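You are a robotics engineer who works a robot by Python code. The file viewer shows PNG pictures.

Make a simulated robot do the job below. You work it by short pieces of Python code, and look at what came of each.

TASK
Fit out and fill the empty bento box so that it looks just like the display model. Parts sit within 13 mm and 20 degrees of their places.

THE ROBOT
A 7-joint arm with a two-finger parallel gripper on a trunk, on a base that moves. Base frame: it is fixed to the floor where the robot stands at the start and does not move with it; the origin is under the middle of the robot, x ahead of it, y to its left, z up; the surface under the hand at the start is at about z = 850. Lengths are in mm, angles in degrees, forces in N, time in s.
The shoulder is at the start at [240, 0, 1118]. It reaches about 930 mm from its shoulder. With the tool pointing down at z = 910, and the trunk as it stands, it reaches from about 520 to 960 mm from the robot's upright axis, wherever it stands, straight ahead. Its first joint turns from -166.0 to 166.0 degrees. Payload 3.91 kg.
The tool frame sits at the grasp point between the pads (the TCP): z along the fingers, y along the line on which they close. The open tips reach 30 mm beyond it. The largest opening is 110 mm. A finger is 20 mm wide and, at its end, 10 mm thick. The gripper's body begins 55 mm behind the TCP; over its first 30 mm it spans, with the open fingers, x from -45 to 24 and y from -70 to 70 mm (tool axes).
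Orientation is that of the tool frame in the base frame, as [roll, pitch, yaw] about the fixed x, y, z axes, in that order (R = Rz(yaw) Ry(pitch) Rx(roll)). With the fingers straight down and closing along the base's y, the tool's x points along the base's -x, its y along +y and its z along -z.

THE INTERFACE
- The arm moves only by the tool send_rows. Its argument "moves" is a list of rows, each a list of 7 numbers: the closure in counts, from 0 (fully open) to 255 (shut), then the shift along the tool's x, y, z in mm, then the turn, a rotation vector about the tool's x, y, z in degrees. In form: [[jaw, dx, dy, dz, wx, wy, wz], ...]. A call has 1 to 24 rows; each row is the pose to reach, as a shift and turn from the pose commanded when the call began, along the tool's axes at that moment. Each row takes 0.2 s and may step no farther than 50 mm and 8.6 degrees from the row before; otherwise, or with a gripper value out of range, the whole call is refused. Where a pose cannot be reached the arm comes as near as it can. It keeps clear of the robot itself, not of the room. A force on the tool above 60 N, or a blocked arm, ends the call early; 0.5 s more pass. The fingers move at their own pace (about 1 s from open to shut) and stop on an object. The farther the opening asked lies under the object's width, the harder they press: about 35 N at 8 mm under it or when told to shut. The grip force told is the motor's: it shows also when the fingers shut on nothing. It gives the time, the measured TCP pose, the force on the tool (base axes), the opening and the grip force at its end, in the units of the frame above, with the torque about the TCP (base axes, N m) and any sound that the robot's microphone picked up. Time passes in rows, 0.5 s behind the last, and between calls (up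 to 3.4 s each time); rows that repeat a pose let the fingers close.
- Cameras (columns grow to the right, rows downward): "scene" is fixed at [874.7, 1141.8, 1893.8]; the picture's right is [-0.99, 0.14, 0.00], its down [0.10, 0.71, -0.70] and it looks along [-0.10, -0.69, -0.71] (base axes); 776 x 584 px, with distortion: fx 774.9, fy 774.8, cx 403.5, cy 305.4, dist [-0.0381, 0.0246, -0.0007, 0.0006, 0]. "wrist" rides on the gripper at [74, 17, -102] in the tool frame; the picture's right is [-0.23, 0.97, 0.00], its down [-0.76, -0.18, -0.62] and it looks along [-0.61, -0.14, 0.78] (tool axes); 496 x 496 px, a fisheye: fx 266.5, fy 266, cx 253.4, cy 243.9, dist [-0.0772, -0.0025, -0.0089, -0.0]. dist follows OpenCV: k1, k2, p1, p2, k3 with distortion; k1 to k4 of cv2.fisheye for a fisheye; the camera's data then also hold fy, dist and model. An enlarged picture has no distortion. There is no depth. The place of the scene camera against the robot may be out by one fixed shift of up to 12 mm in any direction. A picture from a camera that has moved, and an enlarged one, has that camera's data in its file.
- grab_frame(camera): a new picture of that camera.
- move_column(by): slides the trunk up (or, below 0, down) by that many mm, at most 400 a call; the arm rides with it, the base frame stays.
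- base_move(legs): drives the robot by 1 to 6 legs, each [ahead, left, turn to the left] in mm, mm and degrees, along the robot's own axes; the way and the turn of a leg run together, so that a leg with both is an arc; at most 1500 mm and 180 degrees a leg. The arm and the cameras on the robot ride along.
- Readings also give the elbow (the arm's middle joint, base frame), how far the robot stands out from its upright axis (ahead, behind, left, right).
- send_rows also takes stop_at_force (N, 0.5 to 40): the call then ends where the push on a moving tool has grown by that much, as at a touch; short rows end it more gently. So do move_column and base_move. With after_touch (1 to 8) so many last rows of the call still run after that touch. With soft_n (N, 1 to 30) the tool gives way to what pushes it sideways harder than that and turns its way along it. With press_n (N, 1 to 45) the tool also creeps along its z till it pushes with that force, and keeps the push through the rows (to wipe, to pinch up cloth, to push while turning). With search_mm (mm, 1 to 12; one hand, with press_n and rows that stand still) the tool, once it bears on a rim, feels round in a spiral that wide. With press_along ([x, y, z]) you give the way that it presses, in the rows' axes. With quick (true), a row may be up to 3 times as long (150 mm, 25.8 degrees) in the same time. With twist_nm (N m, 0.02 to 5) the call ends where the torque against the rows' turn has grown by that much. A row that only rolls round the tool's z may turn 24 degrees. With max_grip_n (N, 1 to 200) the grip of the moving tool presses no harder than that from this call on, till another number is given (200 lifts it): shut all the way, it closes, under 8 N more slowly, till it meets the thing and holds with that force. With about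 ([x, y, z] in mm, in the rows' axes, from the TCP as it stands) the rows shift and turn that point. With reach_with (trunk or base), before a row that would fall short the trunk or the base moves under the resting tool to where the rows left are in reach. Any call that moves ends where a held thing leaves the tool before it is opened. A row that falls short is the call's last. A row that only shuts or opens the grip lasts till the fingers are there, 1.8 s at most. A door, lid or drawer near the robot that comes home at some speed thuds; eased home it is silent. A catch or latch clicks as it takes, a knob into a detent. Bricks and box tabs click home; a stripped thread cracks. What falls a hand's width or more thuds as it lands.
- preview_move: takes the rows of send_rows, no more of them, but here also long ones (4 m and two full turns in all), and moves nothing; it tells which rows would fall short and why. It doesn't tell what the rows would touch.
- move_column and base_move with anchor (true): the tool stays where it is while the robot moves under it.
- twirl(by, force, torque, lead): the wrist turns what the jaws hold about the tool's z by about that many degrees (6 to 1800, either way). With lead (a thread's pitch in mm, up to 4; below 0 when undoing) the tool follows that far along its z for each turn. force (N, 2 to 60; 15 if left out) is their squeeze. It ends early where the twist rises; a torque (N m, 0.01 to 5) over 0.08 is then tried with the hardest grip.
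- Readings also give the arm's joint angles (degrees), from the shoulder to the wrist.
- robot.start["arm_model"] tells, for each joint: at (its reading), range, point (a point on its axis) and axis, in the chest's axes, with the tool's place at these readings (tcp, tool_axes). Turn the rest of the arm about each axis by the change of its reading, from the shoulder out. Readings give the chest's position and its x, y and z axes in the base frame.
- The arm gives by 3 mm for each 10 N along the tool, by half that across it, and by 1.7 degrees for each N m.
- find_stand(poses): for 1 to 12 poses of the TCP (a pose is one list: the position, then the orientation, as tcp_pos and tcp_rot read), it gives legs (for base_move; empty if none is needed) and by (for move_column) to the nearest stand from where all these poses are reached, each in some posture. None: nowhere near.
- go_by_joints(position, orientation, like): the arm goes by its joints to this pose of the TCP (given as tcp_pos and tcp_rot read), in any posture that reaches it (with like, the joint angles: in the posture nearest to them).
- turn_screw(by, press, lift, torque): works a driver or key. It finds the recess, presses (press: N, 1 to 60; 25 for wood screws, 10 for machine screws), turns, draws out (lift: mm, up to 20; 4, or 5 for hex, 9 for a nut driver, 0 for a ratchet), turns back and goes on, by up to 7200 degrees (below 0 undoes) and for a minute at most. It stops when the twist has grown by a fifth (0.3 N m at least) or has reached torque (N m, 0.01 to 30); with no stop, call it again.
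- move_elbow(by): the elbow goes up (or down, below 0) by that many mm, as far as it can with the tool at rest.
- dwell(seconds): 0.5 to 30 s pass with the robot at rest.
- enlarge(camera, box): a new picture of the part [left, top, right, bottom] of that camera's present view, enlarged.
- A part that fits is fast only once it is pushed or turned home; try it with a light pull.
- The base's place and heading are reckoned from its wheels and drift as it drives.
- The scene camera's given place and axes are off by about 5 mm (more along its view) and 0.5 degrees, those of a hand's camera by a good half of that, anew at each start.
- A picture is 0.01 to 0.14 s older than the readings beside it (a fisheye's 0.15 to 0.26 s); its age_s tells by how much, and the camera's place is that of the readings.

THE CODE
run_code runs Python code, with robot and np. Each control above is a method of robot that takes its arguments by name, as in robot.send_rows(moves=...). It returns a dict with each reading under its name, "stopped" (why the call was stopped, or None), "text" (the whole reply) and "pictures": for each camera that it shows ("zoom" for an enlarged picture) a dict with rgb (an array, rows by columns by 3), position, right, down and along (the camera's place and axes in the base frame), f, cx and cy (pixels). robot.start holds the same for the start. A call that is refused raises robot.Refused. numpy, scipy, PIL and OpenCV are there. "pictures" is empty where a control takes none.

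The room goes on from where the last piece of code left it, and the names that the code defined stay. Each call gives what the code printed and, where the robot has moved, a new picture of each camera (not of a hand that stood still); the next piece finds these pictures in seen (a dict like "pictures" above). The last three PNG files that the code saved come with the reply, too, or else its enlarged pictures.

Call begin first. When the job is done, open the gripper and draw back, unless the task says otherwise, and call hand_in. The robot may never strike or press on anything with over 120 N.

Request:
begin()

```text
The code runs in /workdir/runs/start0.
clock: 0.0
tcp_pos: [556.5, -271.7, 1146.3]
tcp_rot: [-179.9, 0.0, 180.0]
force: [0.0, -0.3, -0.3]
torque: [-0.05, 0.0, 0.03]
finger_gap: 110.0
grip_force: 0.1
joint angles: [-14.3, 100.8, 61.5, 108.5, 69.3, 112.6, 78.8]
elbow: [585.7, 54.7, 1204.1]
trunk travel left (down, up): [-633.0, 49.0]
robot x, y, heading: [1.7, -1.9, 0.1]
stands out: [652.0, 340.0, 340.0, 341.0]
chest position: [139.2, 0.1, 1117.6]
chest axes: [[1.0, 0.0, 0.0], [0.0, 1.0, 0.0], [0.0, 0.0, 1.0]]
at 0 s; pictures: scene, wrist
```

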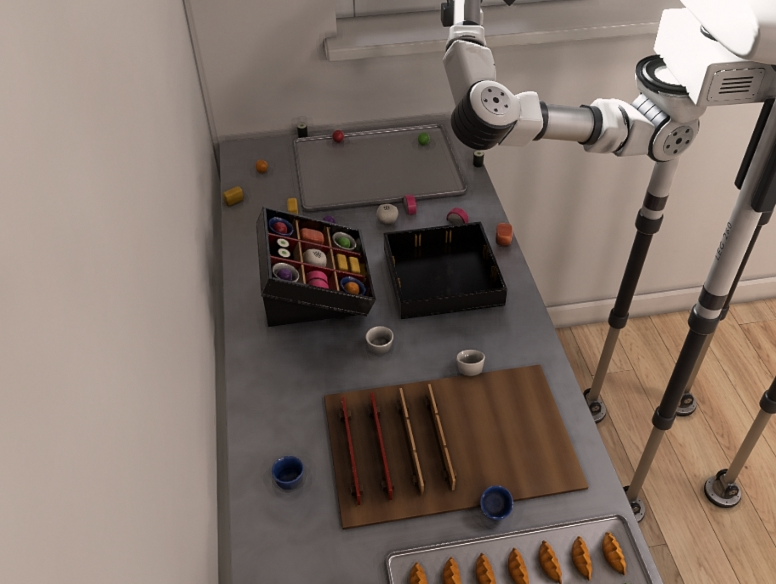

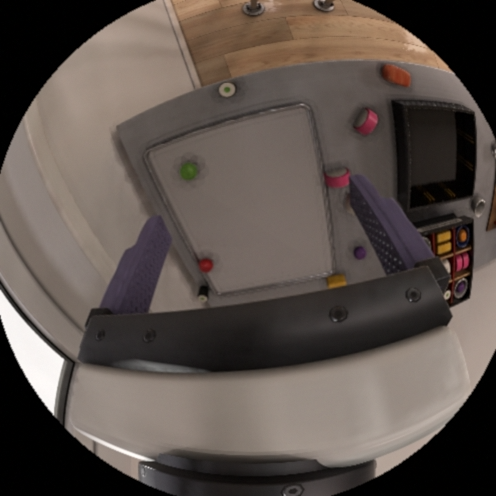

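```python
print({k:v for k,v in robot.start.items() if k not in('pictures',)})
r=robot.enlarge(camera="scene",box=[245,195,385,335])
print(r['text'])
print({k:v for k,v in r['pictures']['zoom'].items() if k!='rgb'}, r['pictures']['zoom']['rgb'].shape)
r=robot.enlarge(camera="scene",box=[370,190,530,330])
r=robot.enlarge(camera="scene",box=[310,360,490,540])
```

```text
{'stopped': None, 'text': 'clock: 0.0\ntcp_pos: [556.5, -271.7, 1146.3]\ntcp_rot: [-179.9, 0.0, 180.0]\nforce: [0.0, -0.3, -0.3]\ntorque: [-0.05, 0.0, 0.03]\nfinger_gap: 110.0\ngrip_force: 0.1\njoint angles: [-14.3, 100.8, 61.5, 108.5, 69.3, 112.6, 78.8]\nelbow: [585.7, 54.7, 1204.1]\ntrunk travel left (down, up): [-633.0, 49.0]\nrobot x, y, heading: [1.7, -1.9, 0.1]\nstands out: [652.0, 340.0, 340.0, 341.0]\nchest position: [139.2, 0.1, 1117.6]\nchest axes: [[1.0, 0.0, 0.0], [0.0, 1.0, 0.0], [0.0, 0.0, 1.0]]', 'clock': 0.0, 'tcp_pos': [556.5, -271.7, 1146.3], 'tcp_rot': [-179.9, 0.0, 180.0], 'force': [0.0, -0.3, -0.3], 'torque': [-0.05, 0.0, 0.03], 'finger_gap': 110.0, 'grip_force': 0.1, 'joint angles': [-14.3, 100.8, 61.5, 108.5, 69.3, 112.6, 78.8], 'elbow': [585.7, 54.7, 1204.1], 'trunk travel left (down, up)': [-633.0, 49.0], 'robot x, y, heading': [1.7, -1.9, 0.1], 'stands out': [652.0, 340.0, 340.0, 341.0], 'chest position': [139.2, 0.1, 1117.6], 'chest axes': [[1.0, 0.0, 0.0], [0.0, 1.0, 0.0], [0.0, 0.0, 1.0]], 'arm_model': {'at': [-14.27, 100.84, 61.53, 108.49, 69.27, 112.6, 78.83], 'range': [[-164.0, 164.0], [-66.0, 124.0], [-147.0, 147.0], [2.0, 147.0], [-164.0, 164.0], [-115.0, 115.0], [-172.0, 172.0]], 'point': [[100.0, 0.0, 100.0], [100.0, 0.0, 0.0], [202.8, 26.1, 20.3], [447.2, 56.3, 84.2], [459.9, -49.7, 140.1], [416.1, -271.4, 234.1], [416.1, -271.4, 164.1]], 'axis': [[0.0, 0.0, -1.0], [0.2465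, -0.9692, 0.0], [0.9518, 0.2421, 0.1881], [0.2778, -0.4212, -0.8634], [-0.1789, -0.9057, 0.3843], [0.9811, -0.1937, 0.0001], [0.0001, 0.0, -1.0]], 'slides': [False, False, False, False, False, False, False], 'tcp': [416.2, -271.4, 29.1], 'tool_axes': [[-1.0, -0.0001, -0.0001], [-0.0001, 1.0, 0.0], [0.0001, 0.0, -1.0]]}}
4.16 times; it has an f, cx and cy of its own
{'position': array([ 874.7, 1141.8, 1893.8]), 'right': array([-0.9899,  0.1418,  0.    ]), 'down': array([ 0.1014,  0.7078, -0.6991]), 'along': array([-0.0992, -0.692 , -0.715 ]), 'f': 3223.5, 'cx': 756.8, 'cy': 460.1, 'age_s': 0.107} (584, 776, 3)
at 0 s; pictures: 002_zoom.png, 003_zoom.png, 004_zoom.png
```

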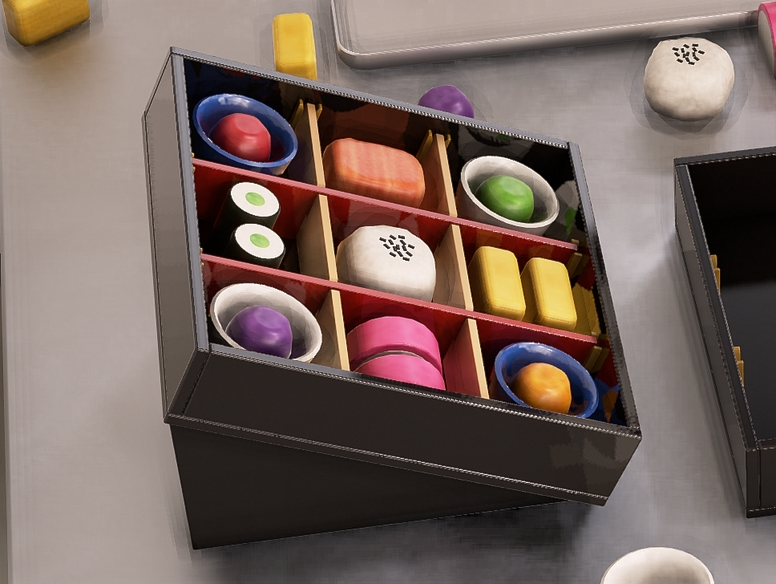

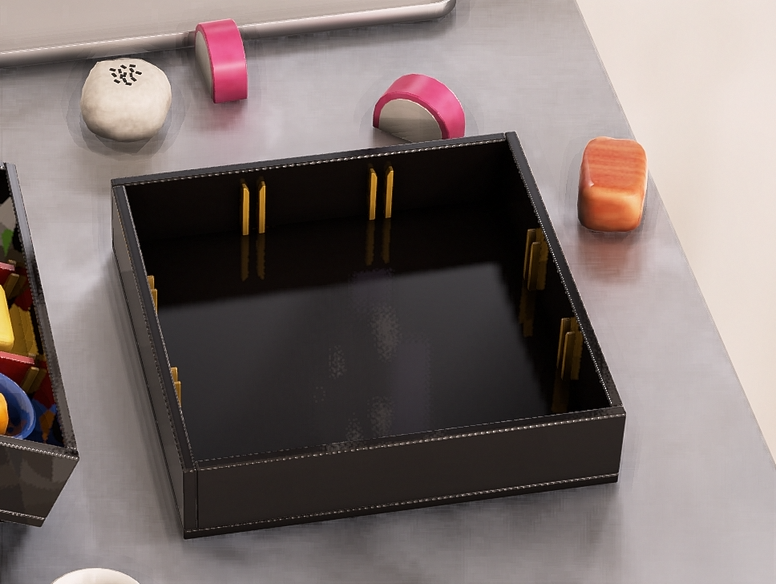

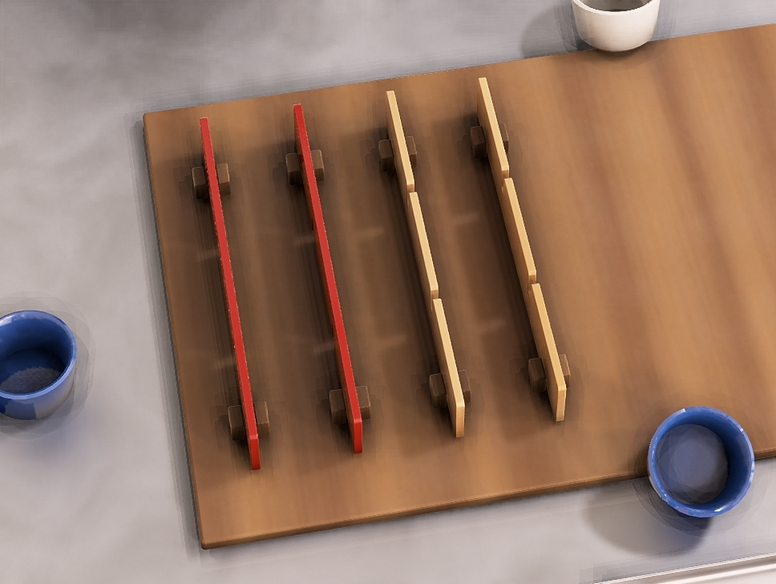

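```python
import cv2, json
from scipy.spatial.transform import Rotation as Rot
from PIL import Image
def cam_ray(p,u,v):
    # returns origin, dir
    if 'dist' in p and p.get('dist') is not None:
        K=np.array([[p['f'],0,p['cx']],[0,p.get('fy',p['f']),p['cy']],[0,0,1.]])
        pt=np.array([[[u,v]]],float)
        if 'fish' in str(p.get('model','')):
            n=cv2.fisheye.undistortPoints(pt,K,np.array(p['dist'],float)[:4])[0,0]
        else:
            n=cv2.undistortPoints(pt,K,np.array(p['dist'],float))[0,0]
    else:
        n=[(u-p['cx'])/p['f'],(v-p['cy'])/p.get('fy',p['f'])]
    d=n[0]*np.array(p['right'])+n[1]*np.array(p['down'])+np.array(p['along'])
    return np.array(p['position'],float), d/np.linalg.norm(d)
def hit(p,u,v,z):
    o,d=cam_ray(p,u,v); return o+d*(z-o[2])/d[2]
def proj(p,X):
    X=np.atleast_2d(np.array(X,float))-np.array(p['position'])
    c=np.stack([X@np.array(p['right']),X@np.array(p['down']),X@np.array(p['along'])],1)
    if 'dist' in p and p.get('dist') is not None:
        K=np.array([[p['f'],0,p['cx']],[0,p.get('fy',p['f']),p['cy']],[0,0,1.]])
        if 'fish' in str(p.get('model','')):
            return cv2.fisheye.projectPoints(c[None],np.zeros(3),np.zeros(3),K,np.array(p['dist'],float)[:4])[0][0]
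        return cv2.projectPoints(c,np.zeros(3),np.zeros(3),K,np.array(p['dist'],float))[0][:,0]
    return np.stack([p['f']*c[:,0]/c[:,2]+p['cx'],p['f']*c[:,1]/c[:,2]+p['cy']],1)
def tri(obs):
    A=np.zeros((3,3));b=np.zeros(3);rays=[]
    for p,u,v in obs:
        o,d=cam_ray(p,u,v);M=np.eye(3)-np.outer(d,d);A+=M;b+=M@o;rays.append((o,M))
    X=np.linalg.solve(A,b)
    return X,[round(float(np.linalg.norm(M@(X-o))),1) for o,M in rays]
np.set_printoptions(precision=1,suppress=True)
for c in ('scene','wrist'):
    print({k:v for k,v in robot.start['pictures'][c].items() if k!='rgb'})
S0=robot.start['pictures']['scene']
for n,(u,v) in dict(green=(424,139),red=(338,136),maki1=(302,131),maki2=(478,160),orange=(262,166),egg1=(233,197),egg2=(293,207),purple=(329,221),rice=(387,215),pink1=(410,206),pink2=(457,217),salmon=(504,236),w1=(380,342),w2=(471,365),b1=(288,475),b2=(497,506),boxFL=(401,319),boxFR=(506,306),d1a=(343,403),d1b=(358,503),d4a=(430,390),d4b=(453,489)).items():
    print(n,hit(S0,u,v,860))
r=robot.enlarge(camera="scene",box=[210,110,370,240])
r=robot.enlarge(camera="scene",box=[370,110,530,250])
r=robot.enlarge(camera="scene",box=[350,310,500,400])
```

```text
{'position': array([ 874.7, 1141.8, 1893.8]), 'right': array([-1. ,  0.1,  0. ]), 'down': array([ 0.1,  0.7, -0.7]), 'along': array([-0.1, -0.7, -0.7]), 'f': 774.9, 'cx': 403.5, 'cy': 305.4, 'fy': 774.8, 'dist': array([-0.,  0., -0.,  0.,  0.]), 'model': 'radial', 'age_s': 0.107}
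{'position': array([ 482.6, -253.9, 1249.9]), 'right': array([ 0.2,  1. , -0. ]), 'down': array([ 0.8, -0.2,  0.6]), 'along': array([ 0.6, -0.1, -0.8]), 'f': 266.5, 'cx': 253.4, 'cy': 243.9, 'fy': 266.0, 'dist': array([-0.1, -0. , -0. , -0. ]), 'model': 'fisheye', 'age_s': 0.202}
green [ 605.2 -396.9  860. ]
red [ 805.6 -438.7  860. ]
maki1 [ 889.4 -472.6  860. ]
maki2 [ 496.5 -295.3  860. ]
orange [ 986.6 -342.5  860. ]
egg1 [1050.6 -236.4  860. ]
egg2 [ 923.  -182.8  860. ]
purple [ 850.4 -125.   860. ]
rice [ 727.9 -127.4  860. ]
pink1 [ 675.5 -150.5  860. ]
pink2 [ 583.2 -100.   860. ]
salmon [499.5 -26.2 860. ]
w1 [785.7 225.7 860. ]
w2 [635.8 301.2 860. ]
b1 [959.3 477.9 860. ]
b2 [652.6 575.7 860. ]
boxFL [740.8 175.1 860. ]
boxFR [542.2 169.9 860. ]
d1a [863.1 351.7 860. ]
d1b [857.4 541.2 860. ]
d4a [715.3 345.2 860. ]
d4b [712.2 537.8 860. ]
at 0 s; pictures: 005_zoom.png, 006_zoom.png, 007_zoom.png
```

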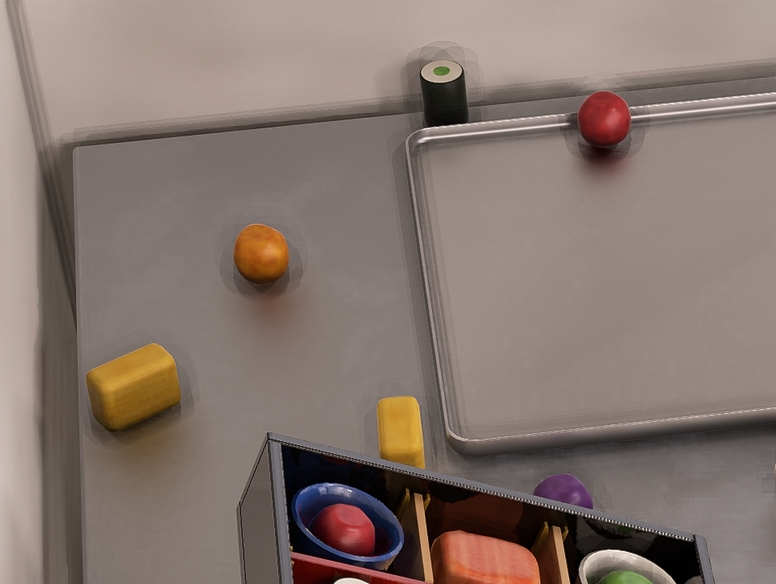

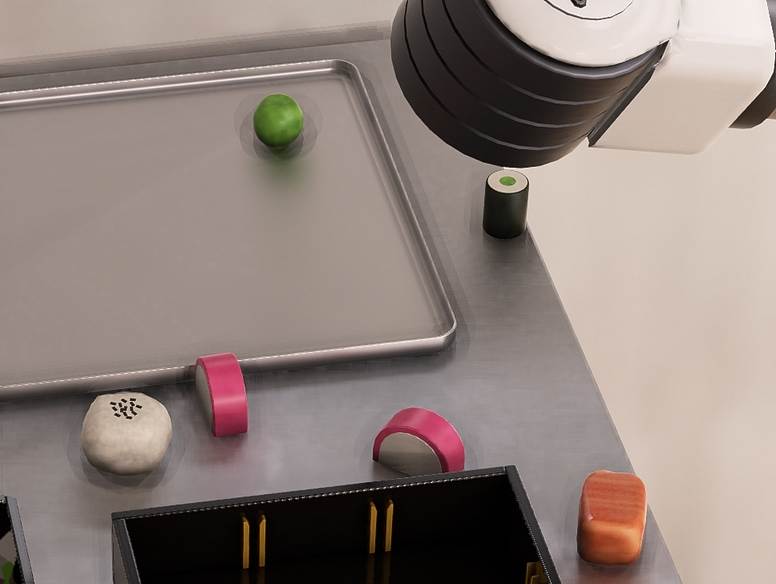

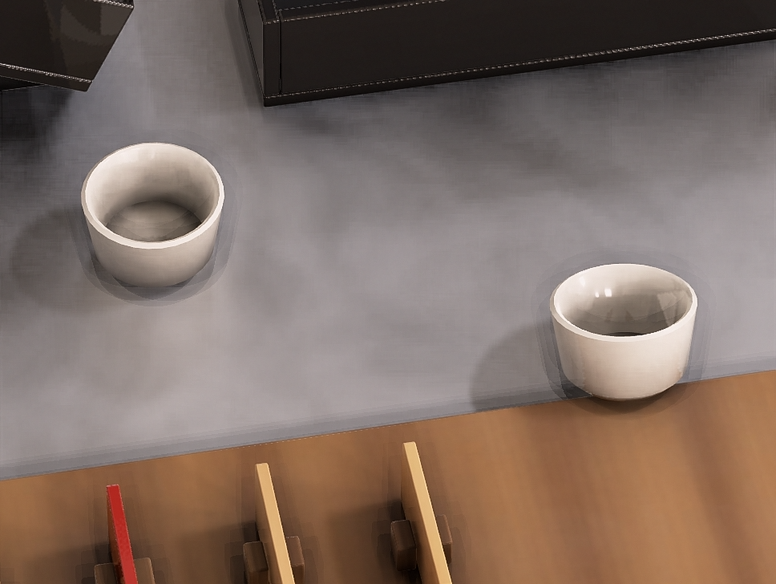

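```python
np.set_printoptions(precision=2,suppress=True)
R0=np.diag([-1.,1,-1])
def Rz(a): return Rot.from_euler('z',a,degrees=True).as_matrix()
def Rx(a): return Rot.from_euler('x',a,degrees=True).as_matrix()
def Ry(a): return Rot.from_euler('y',a,degrees=True).as_matrix()
def Rd(psi): return Rz(psi)@R0
def eul(R): return Rot.from_matrix(R).as_euler('xyz',degrees=True)
def Rof(r): return Rot.from_euler('xyz',r['tcp_rot'],degrees=True).as_matrix()
class St: pass
st=St(); st.last=robot.start; st.jaw=0
st.p=np.array(robot.start['tcp_pos']); st.R=Rof(robot.start)   # commanded pose estimate
def sync(r=None):
    r=r or st.last; st.p=np.array(r['tcp_pos'],float); st.R=Rof(r)
def show(r,tag=''):
    print(tag,'t',r['clock'],'p',r['tcp_pos'],'rot',r['tcp_rot'],'F',r['force'],'gap',r['finger_gap'],'gf',r['grip_force'],'stop',r['stopped'])
def mkrows(p,R,jaw,step=40,astep=7.5,n=None,ease=True):
    dp=st.R.T@(np.array(p,float)-st.p); w=Rot.from_matrix(st.R.T@R).as_rotvec(degrees=True)
    if n is None: n=max(1,int(np.ceil(max(np.linalg.norm(dp)/step,np.linalg.norm(w)/astep))))
    return [[jaw]+list(map(float,dp*k/n))+list(map(float,w*k/n)) for k in range(1,n+1)]
def goto(p,R=None,jaw=None,step=40,astep=7.5,hold=0,quiet=False,**kw):
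    if R is None: R=st.R
    if jaw is not None: st.jaw=int(jaw)
    p=np.array(p,float)
    while True:
        rows=mkrows(p,R,st.jaw,step,astep)
        more=len(rows)+hold>24
        if more: rows=rows[:min(24,len(rows)-1)]
        else: rows=rows+[rows[-1]]*hold
        r=robot.send_rows(moves=rows,**kw); st.last=r
        if r['stopped']:
            sync(r); show(r,'STOP'); return r
        l=rows[-1]; st.p=st.p+st.R@np.array(l[1:4]); st.R=st.R@Rot.from_rotvec(l[4:7],degrees=True).as_matrix()
        if not more: break
    e=np.array(r['tcp_pos'])-p
    if not quiet or np.linalg.norm(e)>3: show(r)
    if np.linalg.norm(e)>3: print('ERR',e,r['text'][-400:])
    return r
def prev(p,R):
    dp=st.R.T@(np.array(p,float)-st.p); w=Rot.from_matrix(st.R.T@R).as_rotvec(degrees=True)
    n=min(24,max(1,int(np.ceil(max(np.linalg.norm(dp)/40,np.linalg.norm(w)/7.5)))))
    r=robot.preview_move(moves=mkrows(p,R,st.jaw,n=n)); print(r['text']); return r
prev([640,50,1100],Rd(0))
r=goto([640,50,1100],Rd(0))
print(r['text'])
print(r['pictures'].keys())
```

```text
every row is in reach
 t 2.3 p [641.9, 49.8, 1103.6] rot [-179.8, -0.1, 179.9] F [0.3, -0.7, 0.8] gap 110.0 gf 0.1 stop None
ERR [ 1.9 -0.2  3.6] : 0.1
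joint angles: [-67.9, 104.9, 69.2, 114.8, 67.2, 101.7, 128.0]
elbow: [400.6, 308.0, 1219.8]
joints allow a turn about the tool's z of: [50.0, -80.0]
trunk travel left (down, up): [-633.0, 49.0]
robot x, y, heading: [1.7, -1.9, 0.1]
stands out: [692.0, 340.0, 377.0, 340.0]
chest position: [139.8, 0.5, 1117.3]
chest axes: [[1.0, -0.0001, -0.0001], [0.0001, 1.0, 0.0001], [0.0001, -0.0001, 1.0]]
clock: 2.3
tcp_pos: [641.9, 49.8, 1103.6]
tcp_rot: [-179.8, -0.1, 179.9]
force: [0.3, -0.7, 0.8]
torque: [0.02, -0.02, 0.01]
finger_gap: 110.0
grip_force: 0.1
joint angles: [-67.9, 104.9, 69.2, 114.8, 67.2, 101.7, 128.0]
elbow: [400.6, 308.0, 1219.8]
joints allow a turn about the tool's z of: [50.0, -80.0]
trunk travel left (down, up): [-633.0, 49.0]
robot x, y, heading: [1.7, -1.9, 0.1]
stands out: [692.0, 340.0, 377.0, 340.0]
chest position: [139.8, 0.5, 1117.3]
chest axes: [[1.0, -0.0001, -0.0001], [0.0001, 1.0, 0.0001], [0.0001, -0.0001, 1.0]]
dict_keys([])
at 2 s; pictures: scene, wrist
```

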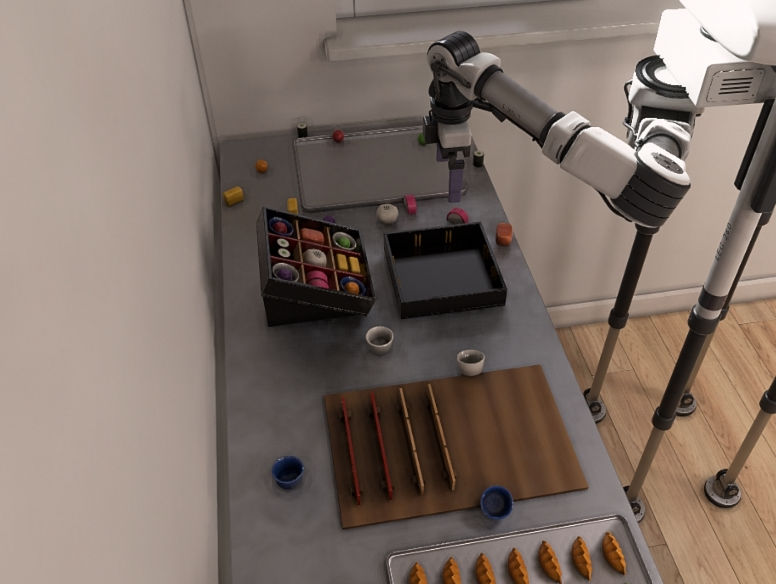

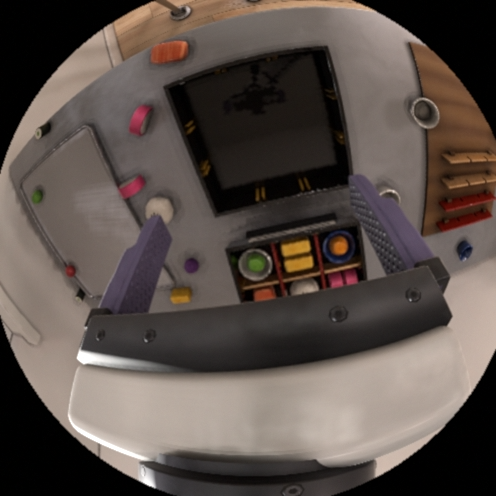

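```python
r=robot.dwell(seconds=0.5); show(r); st.last=r
r=robot.grab_frame(camera='wrist'); print(r['text']); print(r.keys())
W=r['pictures']['wrist']; print({k:v for k,v in W.items() if k!='rgb'})
r=robot.enlarge(camera='wrist',box=[150,30,370,250]); Z=r['pictures']['zoom']; print(r['text']); print({k:v for k,v in Z.items() if k!='rgb'},Z['rgb'].shape)
r=robot.enlarge(camera='wrist',box=[215,200,385,320]); Z2=r['pictures']['zoom']; print({k:v for k,v in Z2.items() if k!='rgb'},Z2['rgb'].shape)
```

```text
t 2.8 p [641.7, 49.8, 1103.7] rot [-179.9, 0.0, 180.0] F [1.2, 0.0, 0.7] gap 110.0 gf 0.0 stop None
taken
dict_keys(['stopped', 'text', 'taken', 'pictures'])
{'position': array([ 567.9,   67.7, 1205.1]), 'right': array([ 0.23,  0.97, -0.  ]), 'down': array([ 0.76, -0.18,  0.62]), 'along': array([ 0.61, -0.14, -0.78]), 'f': 266.5, 'cx': 253.4, 'cy': 243.9, 'fy': 266.0, 'dist': array([-0.08, -0.  , -0.01, -0.  ]), 'model': 'fisheye', 'age_s': 0.184}
1.32 times; it has an f, cx and cy of its own
{'position': array([ 567.9,   67.7, 1205.1]), 'right': array([ 0.23,  0.97, -0.  ]), 'down': array([ 0.76, -0.18,  0.62]), 'along': array([ 0.61, -0.14, -0.78]), 'f': 351.5, 'cx': 227.5, 'cy': 487.0, 'age_s': 0.184} (496, 496, 3)
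{'position': array([ 567.9,   67.7, 1205.1]), 'right': array([ 0.23,  0.97, -0.  ]), 'down': array([ 0.76, -0.18,  0.62]), 'along': array([ 0.61, -0.14, -0.78]), 'f': 683.5, 'cx': 102.7, 'cy': 197.8, 'age_s': 0.184} (496, 496, 3)
at 3 s; pictures: scene, wrist, 013_zoom.png, 014_zoom.png
```

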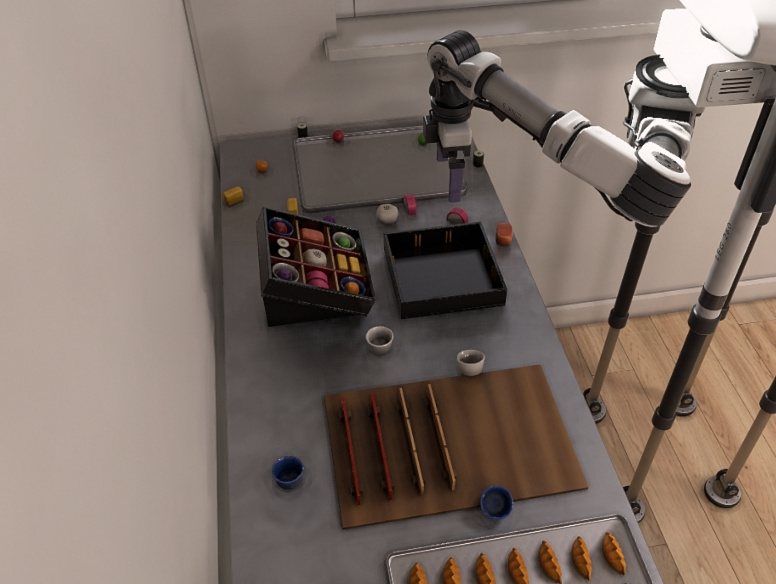

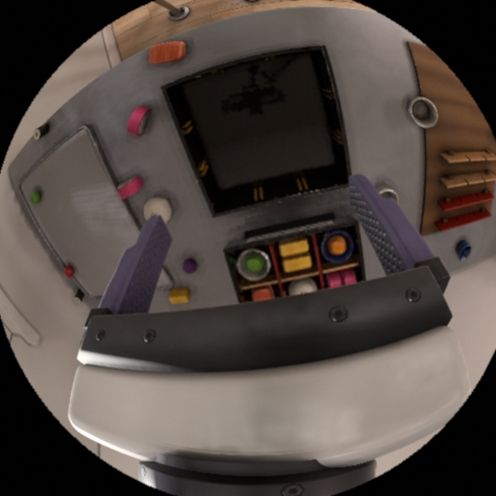

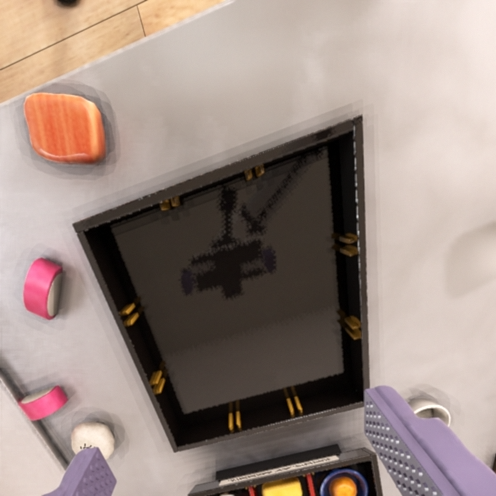

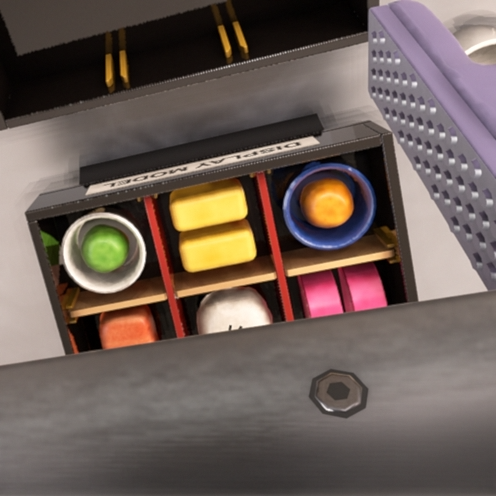

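```python
from PIL import ImageDraw
def mv(p,R=None,jaw=None,fix=0,**kw):
    sync()
    if R is None: R=st.R
    r=goto(p,R,jaw,**kw)
    for i in range(fix):
        if r['stopped']: break
        e=np.linalg.norm(np.array(r['tcp_pos'])-p); ea=np.linalg.norm(Rot.from_matrix(Rof(r).T@R).as_rotvec(degrees=True))
        if e<0.35 and ea<0.15: break
        sync(); r=goto(p,R,quiet=kw.get('quiet',False))
    return r
def frame(cam='wrist'):
    return robot.grab_frame(camera=cam)['pictures'][cam]
def zoomat(pts,cam='wrist',F=None,pad=2):
    F=F or frame(cam)
    uv=proj(F,pts); H,Wd=F['rgb'].shape[:2]
    l,t=uv.min(0)-pad; rr,b=uv.max(0)+pad
    box=[int(max(0,l)),int(max(0,t)),int(min(Wd-1,np.ceil(rr))),int(min(H-1,np.ceil(b)))]
    return robot.enlarge(camera=cam,box=box)['pictures']['zoom']
def warp(P,o,ex,ey,w,h,s):
    # picture of plane: pixel (c,r) -> o+ex*c/s+ey*r/s
    c,r=np.meshgrid(np.arange(int(w*s)),np.arange(int(h*s)))
    X=np.array(o,float)+c.reshape(-1,1)/s*np.array(ex,float)+r.reshape(-1,1)/s*np.array(ey,float)
    uv=proj(P,X).reshape(c.shape+(2,)).astype(np.float32)
    return cv2.remap(np.ascontiguousarray(P['rgb']),uv[...,0],uv[...,1],cv2.INTER_CUBIC)
def orth(P,cx,cy,z,hx,hy=None,s=None,grid=10,name=None,gain=1.0):
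    # top view, up = +x, left = +y
    hy=hy or hx; s=s or 760/(2*max(hx,hy))
    im=warp(P,[cx+hx,cy+hy,z],[0,-1,0],[-1,0,0],2*hy,2*hx,s)
    if gain!=1: im=(255*(im/255.)**(1/gain)).astype(np.uint8)
    I=Image.fromarray(im); d=ImageDraw.Draw(I,'RGBA')
    if grid:
        for x in np.arange(np.ceil((cx-hx)/grid)*grid,cx+hx,grid):
            r=(cx+hx-x)*s; d.line([(0,r),(I.width,r)],fill=(0,255,255,50)); d.text((2,r-5),'%d'%x,fill=(0,255,255,255))
        for y in np.arange(np.ceil((cy-hy)/grid)*grid,cy+hy,grid):
            c=(cy+hy-y)*s; d.line([(c,0),(c,I.height)],fill=(0,255,255,50)); d.text((c-8,2),'%d'%y,fill=(0,255,255,255))
    if name: I.save(name)
    return I
def corners(cx,cy,z,hx,hy=None):
    hy=hy or hx
    return [[cx+a*hx,cy+b*hy,z] for a in(-1,0,1) for b in(-1,0,1)]
ZB1=Z
sync(); prev([850,45,1120],Rd(0))
r=mv([850,45,1120],Rd(0)); print(r['text'])
F=frame()
ZD1=zoomat(corners(890,60,930,115),F=F)
```

```text
every row is in reach
 t 4.5 p [847.8, 46.1, 1117.1] rot [179.7, 0.0, 180.0] F [0.0, -0.1, -0.2] gap 110.0 gf 0.0 stop None
ERR [-2.2  1.1 -2.9] gap: 110.0
grip_force: 0.0
joint angles: [-38.7, 106.5, 81.3, 65.8, 78.2, 104.6, 150.2]
elbow: [530.6, 188.8, 1228.0]
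joints allow a turn about the tool's z of: [20.0, -330.0]
trunk travel left (down, up): [-633.0, 49.0]
robot x, y, heading: [1.7, -1.9, 0.1]
stands out: [897.0, 340.0, 340.0, 340.0]
chest position: [139.7, 0.5, 1117.3]
chest axes: [[1.0, 0.0, 0.0], [0.0, 1.0, 0.0], [0.0, 0.0, 1.0]]
clock: 4.5
tcp_pos: [847.8, 46.1, 1117.1]
tcp_rot: [179.7, 0.0, 180.0]
force: [0.0, -0.1, -0.2]
torque: [-0.01, 0.01, 0.01]
finger_gap: 110.0
grip_force: 0.0
joint angles: [-38.7, 106.5, 81.3, 65.8, 78.2, 104.6, 150.2]
elbow: [530.6, 188.8, 1228.0]
joints allow a turn about the tool's z of: [20.0, -330.0]
trunk travel left (down, up): [-633.0, 49.0]
robot x, y, heading: [1.7, -1.9, 0.1]
stands out: [897.0, 340.0, 340.0, 340.0]
chest position: [139.7, 0.5, 1117.3]
chest axes: [[1.0, 0.0, 0.0], [0.0, 1.0, 0.0], [0.0, 0.0, 1.0]]
at 4 s; pictures: scene, wrist, 019_zoom.png
```

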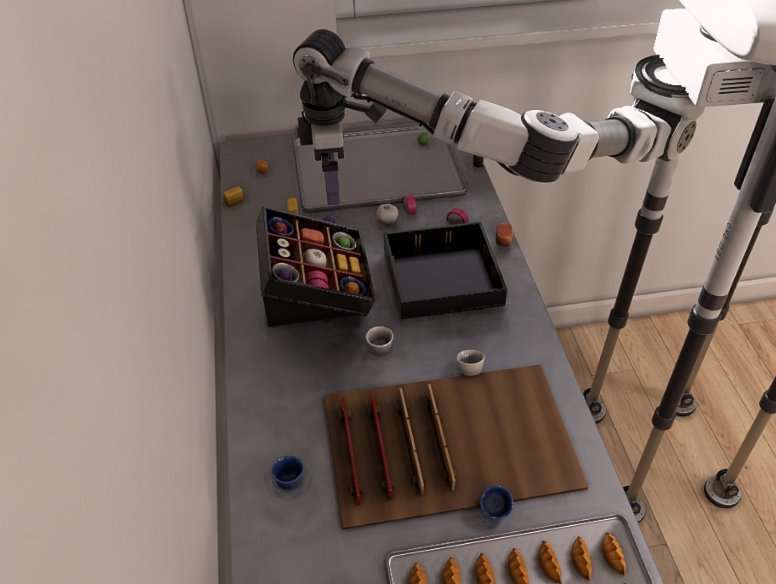

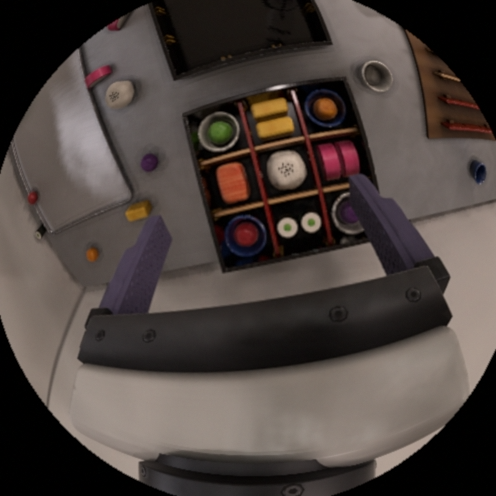

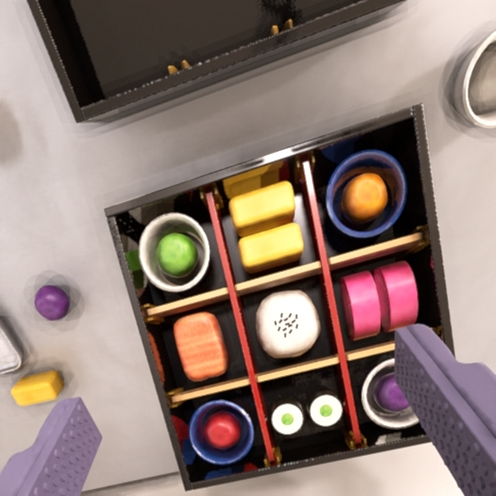

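```python
r=mv([860,85,1120],Rd(0))
F=frame()
ZD2=zoomat(corners(890,60,930,115),F=F)
SZ=robot.enlarge(camera="scene",box=[245,195,385,335])['pictures']['zoom']
for a,b in [((105,210),(578,144)),((422,103),(641,433)),((186,490),(171,47))]:
    print(tri([(ZD1,)+a,(SZ,)+b]))
```

```text
t 5.2 p [860.0, 85.2, 1120.4] rot [-179.6, -0.1, -179.9] F [0.0, 0.5, -0.1] gap 110.0 gf 0.0 stop None
(array([797.46, -26.86, 913.34]), [5.2, 5.2])
(array([789.54, 169.66, 913.8 ]), [4.0, 4.0])
(array([ 973.17,  -16.99, 1000.43]), [2.9, 2.9])
at 5 s; pictures: scene, wrist, 023_zoom.png, 024_zoom.png
```

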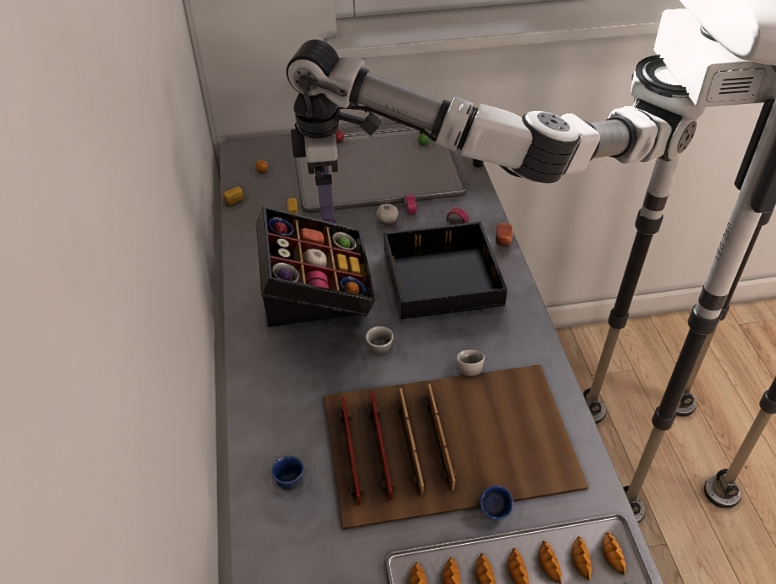

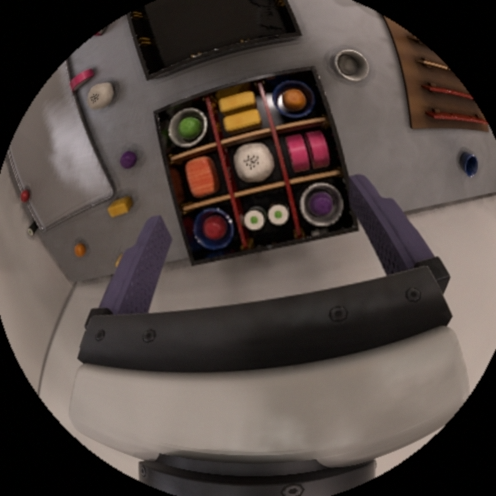

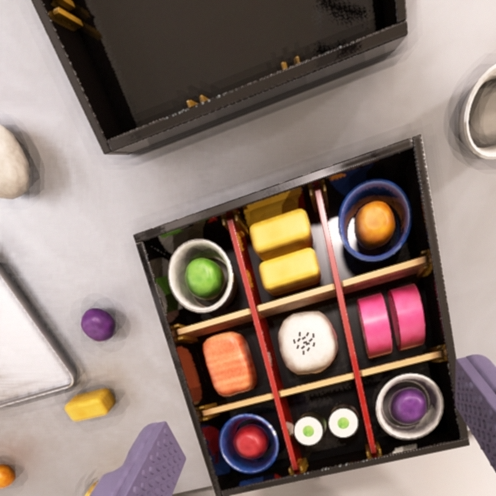

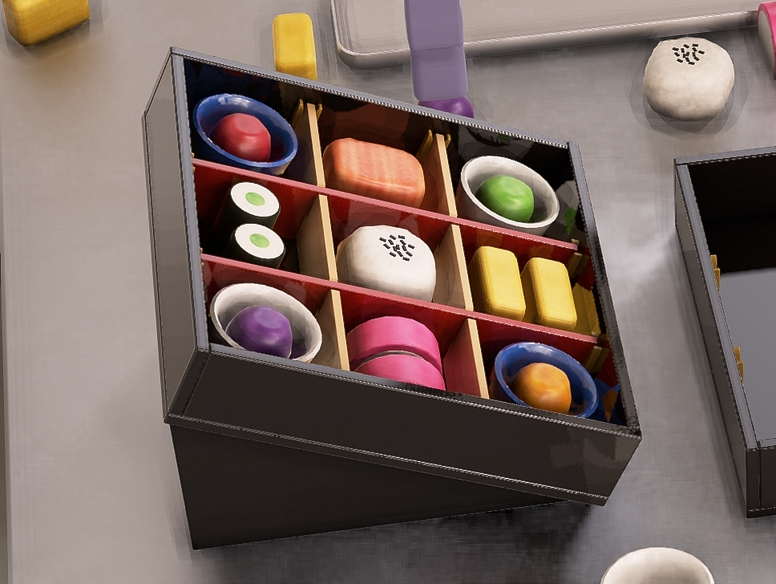

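```python
from scipy.optimize import least_squares
obs=[(ZD1,0,(105,210)),(ZD1,1,(422,103)),(ZD1,3,(186,490)),(ZD2,0,(135,235)),(ZD2,1,(420,136)),(ZD2,2,(468,444)),(SZ,0,(578,144)),(SZ,1,(641,433)),(SZ,2,(196,352)),(SZ,3,(171,47))]
sg=np.array([[-1,-1,0],[-1,1,0],[1,1,0],[1,-1,0.]])
def res(x):
    R=Rz(x[3])@Ry(x[4]);C=x[:3]+(R@(sg*x[5]/2).T).T;o=[]
    for P,i,uv in obs:
        X=C[i]+(x[6:9] if P is SZ else 0)
        o+=list((proj(P,X)[0]-uv)*(0.5 if P is SZ else 1))
    return o+list(x[6:9]/8)
s=least_squares(res,[885,70,955,0,-25,196,0,0,0]);print(s.x,np.round(s.fun,1))
DC=s.x[:3];DR=Rz(s.x[3])@Ry(s.x[4])
def mosaic(o,ex,ey,w,h,s,nx=2,ny=2,cam='wrist'):
    F=frame(cam); o,ex,ey=[np.array(a,float) for a in(o,ex,ey)]
    rows=[];tw,th=w/nx,h/ny; tiles=[]
    for j in range(ny):
        row=[]
        for i in range(nx):
            oo=o+ex*tw*i+ey*th*j
            Z=zoomat([oo+ex*tw*a+ey*th*b for a in(0,.5,1) for b in(0,.5,1)],cam,F)
            tiles.append(Z)
            row.append(warp(Z,oo,ex,ey,tw,th,s))
        rows.append(np.hstack(row))
    return np.vstack(rows),tiles
def gridimg(im,s,hx,hy,grid=10,cx=0,cy=0):
    I=Image.fromarray(im); d=ImageDraw.Draw(I,'RGBA')
    for x in np.arange(np.ceil((cx-hx)/grid)*grid,cx+hx,grid):
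        r=(cx+hx-x)*s; d.line([(0,r),(I.width,r)],fill=(0,255,255,45)); d.text((2,r-5),'%d'%x,fill=(0,255,255,255))
    for y in np.arange(np.ceil((cy-hy)/grid)*grid,cy+hy,grid):
        c=(cy+hy-y)*s; d.line([(c,0),(c,I.height)],fill=(0,255,255,45)); d.text((c-8,2),'%d'%y,fill=(0,255,255,255))
    return I
im,DT=mosaic(DC+DR@[110,110,-12],-DR[:,1],-DR[:,0],220,220,4)
gridimg(im,4,110,110).save('disp.png')
```

```text
[887.1   74.94 953.12   2.42 -24.64 198.14  -8.13  -1.78  -1.52] [ 0.1 -2.7  0.4 -1.6  1.1 -1.  -0.5  2.2 -0.6  1.8 -0.6  1.7 -1.1 -0.6
  0.8  1.3  0.8 -1.2 -0.9  0.6 -1.  -0.2 -0.2]
at 5 s; pictures: disp.png
```

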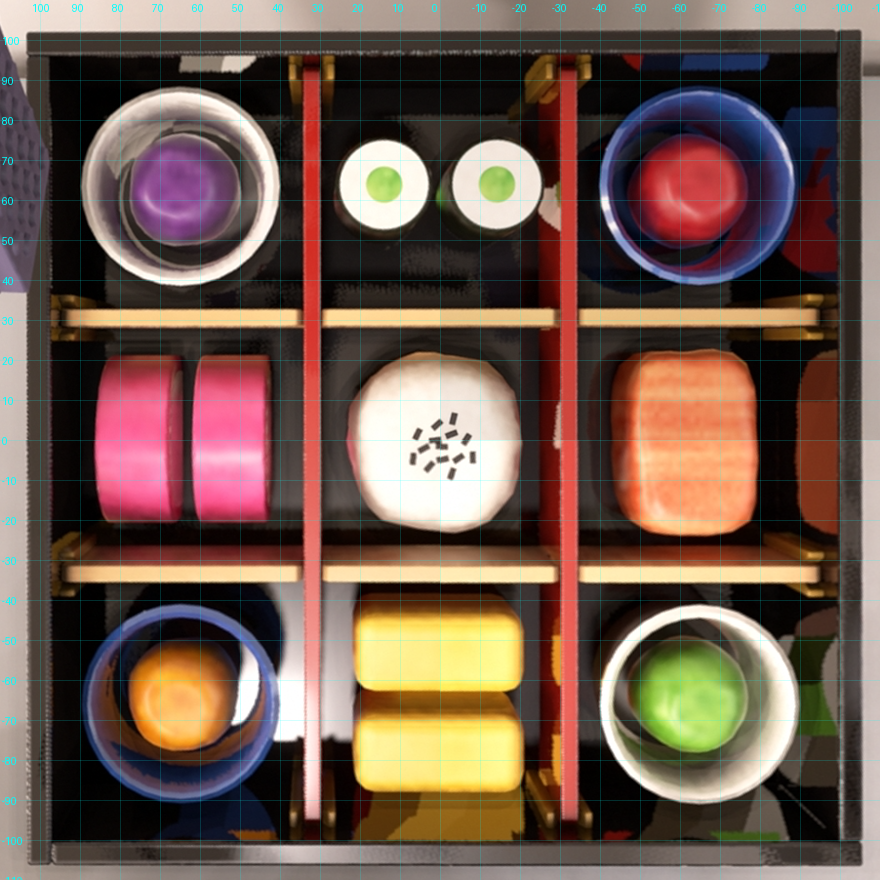

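```python
def joints(): return st.last['joint angles']
def greendisc(Z,guess):
    im=Z['rgb'].astype(float); g=im[...,1]-im[...,2]; m=((g>45)&(im[...,1]>im[...,0]+5)).astype(np.uint8)
    n,l,s_,c=cv2.connectedComponentsWithStats(m)
    uv=proj(Z,guess)[0]
    k=[i for i in range(1,n) if s_[i,4]>60]
    if not k: return None
    i=min(k,key=lambda i:np.linalg.norm(c[i]-uv)); return c[i],s_[i,4]
CAL=[]
M2=np.array([505,-285,882.])
def calshot():
    r=robot.dwell(seconds=0.5); st.last=r
    Z=zoomat(corners(M2[0],M2[1],M2[2],22))
    g=greendisc(Z,M2)
    print(g, None if g is None else hit(Z,*g[0],882), r['tcp_pos'],r['tcp_rot'],r['joint angles'])
    if g is not None: CAL.append((Z,g[0],np.array(r['tcp_pos']),Rof(r)))
    return Z
mv([700,-100,1120],Rd(0))
mv([540,-285,1060],Rd(0))
Z=calshot()
```

```text
t 7.0 p [697.9, -101.6, 1119.7] rot [179.6, 0.1, -179.8] F [-0.6, 0.0, 0.3] gap 110.0 gf 0.0 stop None
 t 8.9 p [540.2, -281.0, 1058.8] rot [180.0, 0.1, 179.6] F [0.5, 1.4, -0.3] gap 110.0 gf 0.1 stop None
ERR [ 0.2  4.  -1.2] rip_force: 0.1
joint angles: [-19.5, 110.3, 78.7, 116.8, 67.0, 90.4, 81.0]
elbow: [566.8, 78.0, 1245.6]
joints allow a turn about the tool's z of: [90.0, -260.0]
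trunk travel left (down, up): [-633.0, 49.0]
robot x, y, heading: [1.7, -1.9, 0.1]
stands out: [636.0, 340.0, 340.0, 351.0]
chest position: [139.8, 0.5, 1117.2]
chest axes: [[1.0, 0.0001, -0.0001], [-0.0001, 1.0, 0.0], [0.0001, 0.0, 1.0]]
(array([185.22, 267.1 ]), np.int32(3642)) [ 501.84 -294.14  882.  ] [541.3, -281.1, 1061.0] [-179.9, 0.0, 179.6] [-19.5, 110.3, 78.7, 116.8, 66.9, 90.4, 81.0]
at 9 s; pictures: scene, wrist, 035_zoom.png
```

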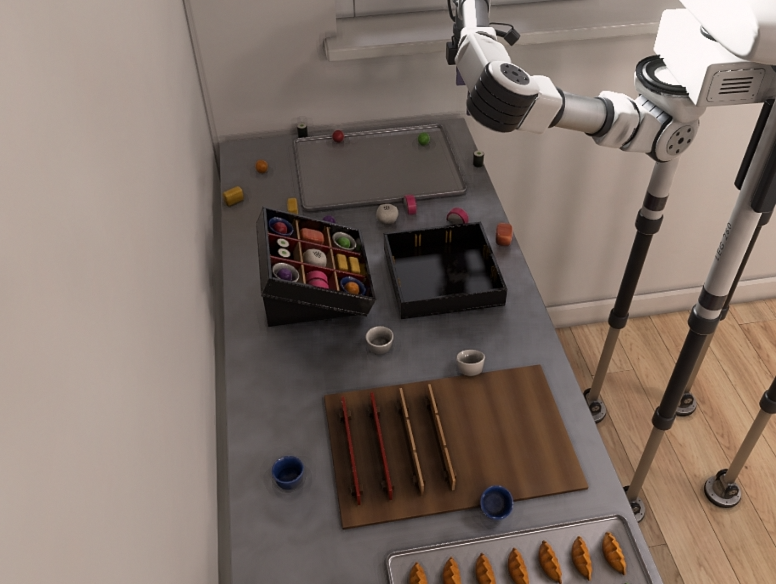

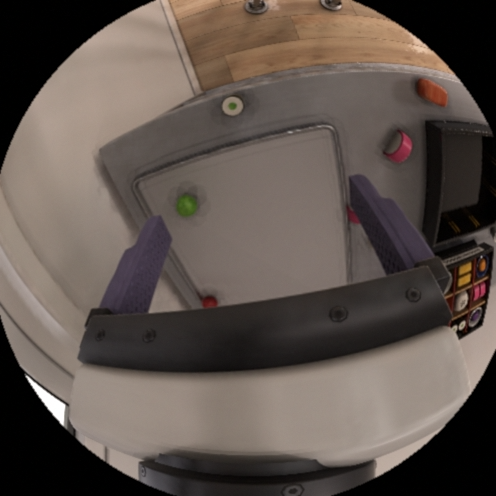

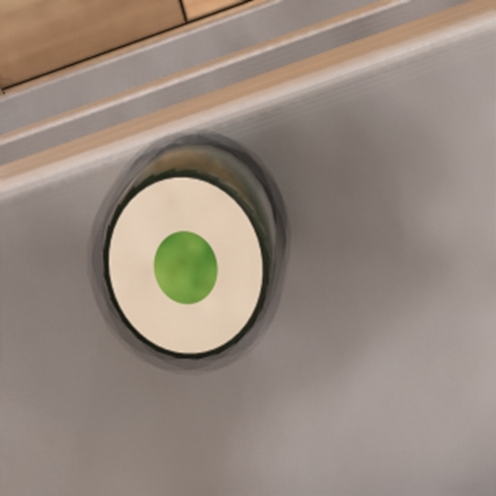

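```python
M2=np.array([502,-294,882.])
def turnto(p,psi0,psi1,**kw):
    # go through intermediate yaw so that the way round is as meant
    n=int(np.ceil(abs(psi1-psi0)/120)) or 1
    sync(); p0=st.p.copy()
    for k in range(1,n+1):
        r=mv(p0+(np.array(p)-p0)*k/n,Rd(psi0+(psi1-psi0)*k/n),**kw)
        if r['stopped']: break
    return r
cur=0
for p,psi in [([520,-290,965],0),([520,-290,965],-70),([540,-250,1040],-70),([520,-290,1040],90),([515,-290,965],90),([515,-290,965],180),([540,-280,1050],180),([560,-230,1000],130),([560,-260,1000],40)]:
    r=turnto(p,cur,psi,quiet=True); cur=psi
    if r['stopped']: break
    Z=calshot()
```

```text
(array([254.4 , 276.96]), np.int32(4367)) [ 502.2  -294.44  882.  ] [520.7, -290.1, 964.0] [-179.8, 0.0, 180.0] [-16.1, 104.9, 89.8, 122.7, 77.3, 82.1, 74.2]
(array([242.52, 294.46]), np.int32(5102)) [ 501.95 -296.85  882.  ] [519.8, -291.5, 964.3] [179.9, 0.0, 110.1] [-15.7, 99.7, 86.9, 122.6, 80.2, 87.5, 142.9]
(array([252.05, 270.83]), np.int32(2560)) [ 502.63 -295.37  882.  ] [537.6, -250.8, 1038.4] [179.9, 0.0, 110.2] [-23.6, 103.7, 76.7, 122.3, 71.4, 93.7, 148.9]
(array([259.17, 272.61]), np.int32(3742)) [ 500.29 -293.08  882.  ] [520.8, -290.2, 1039.6] [-179.9, 0.1, -90.2] [-17.3, 109.2, 80.1, 119.5, 68.6, 88.9, -13.4]
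(array([254.64, 286.39]), np.int32(4302)) [ 501.55 -292.33  882.  ] [513.4, -289.3, 965.3] [-179.9, 0.1, -90.3] [-16.2, 104.9, 89.2, 123.7, 77.2, 82.6, -16.6]
(array([263.89, 279.68]), np.int32(4154)) [ 500.19 -294.71  882.  ] [515.4, -291.9, 966.8] [179.7, 0.0, 0.1] [-16.2, 109.4, 91.8, 123.4, 74.6, 77.7, -105.4]
(array([243.7 , 273.16]), np.int32(2554)) [ 500.06 -293.45  882.  ] [541.7, -280.4, 1050.3] [-179.9, -0.1, 0.1] [-19.4, 109.8, 80.1, 117.4, 68.0, 89.4, -99.7]
(array([226.07, 297.96]), np.int32(2211)) [ 500.32 -293.94  882.  ] [558.8, -229.5, 998.2] [179.9, 0.1, -50.0] [-27.4, 100.0, 81.6, 123.6, 76.9, 91.4, -47.0]
(array([258.08, 282.84]), np.int32(2756)) [ 501.52 -292.92  882.  ] [558.5, -258.7, 1001.1] [179.8, 0.1, -140.2] [-21.1, 94.1, 78.1, 120.0, 80.4, 98.3, 40.1]
at 33 s; pictures: scene, wrist, 065_zoom.png, 069_zoom.png, 073_zoom.png
```

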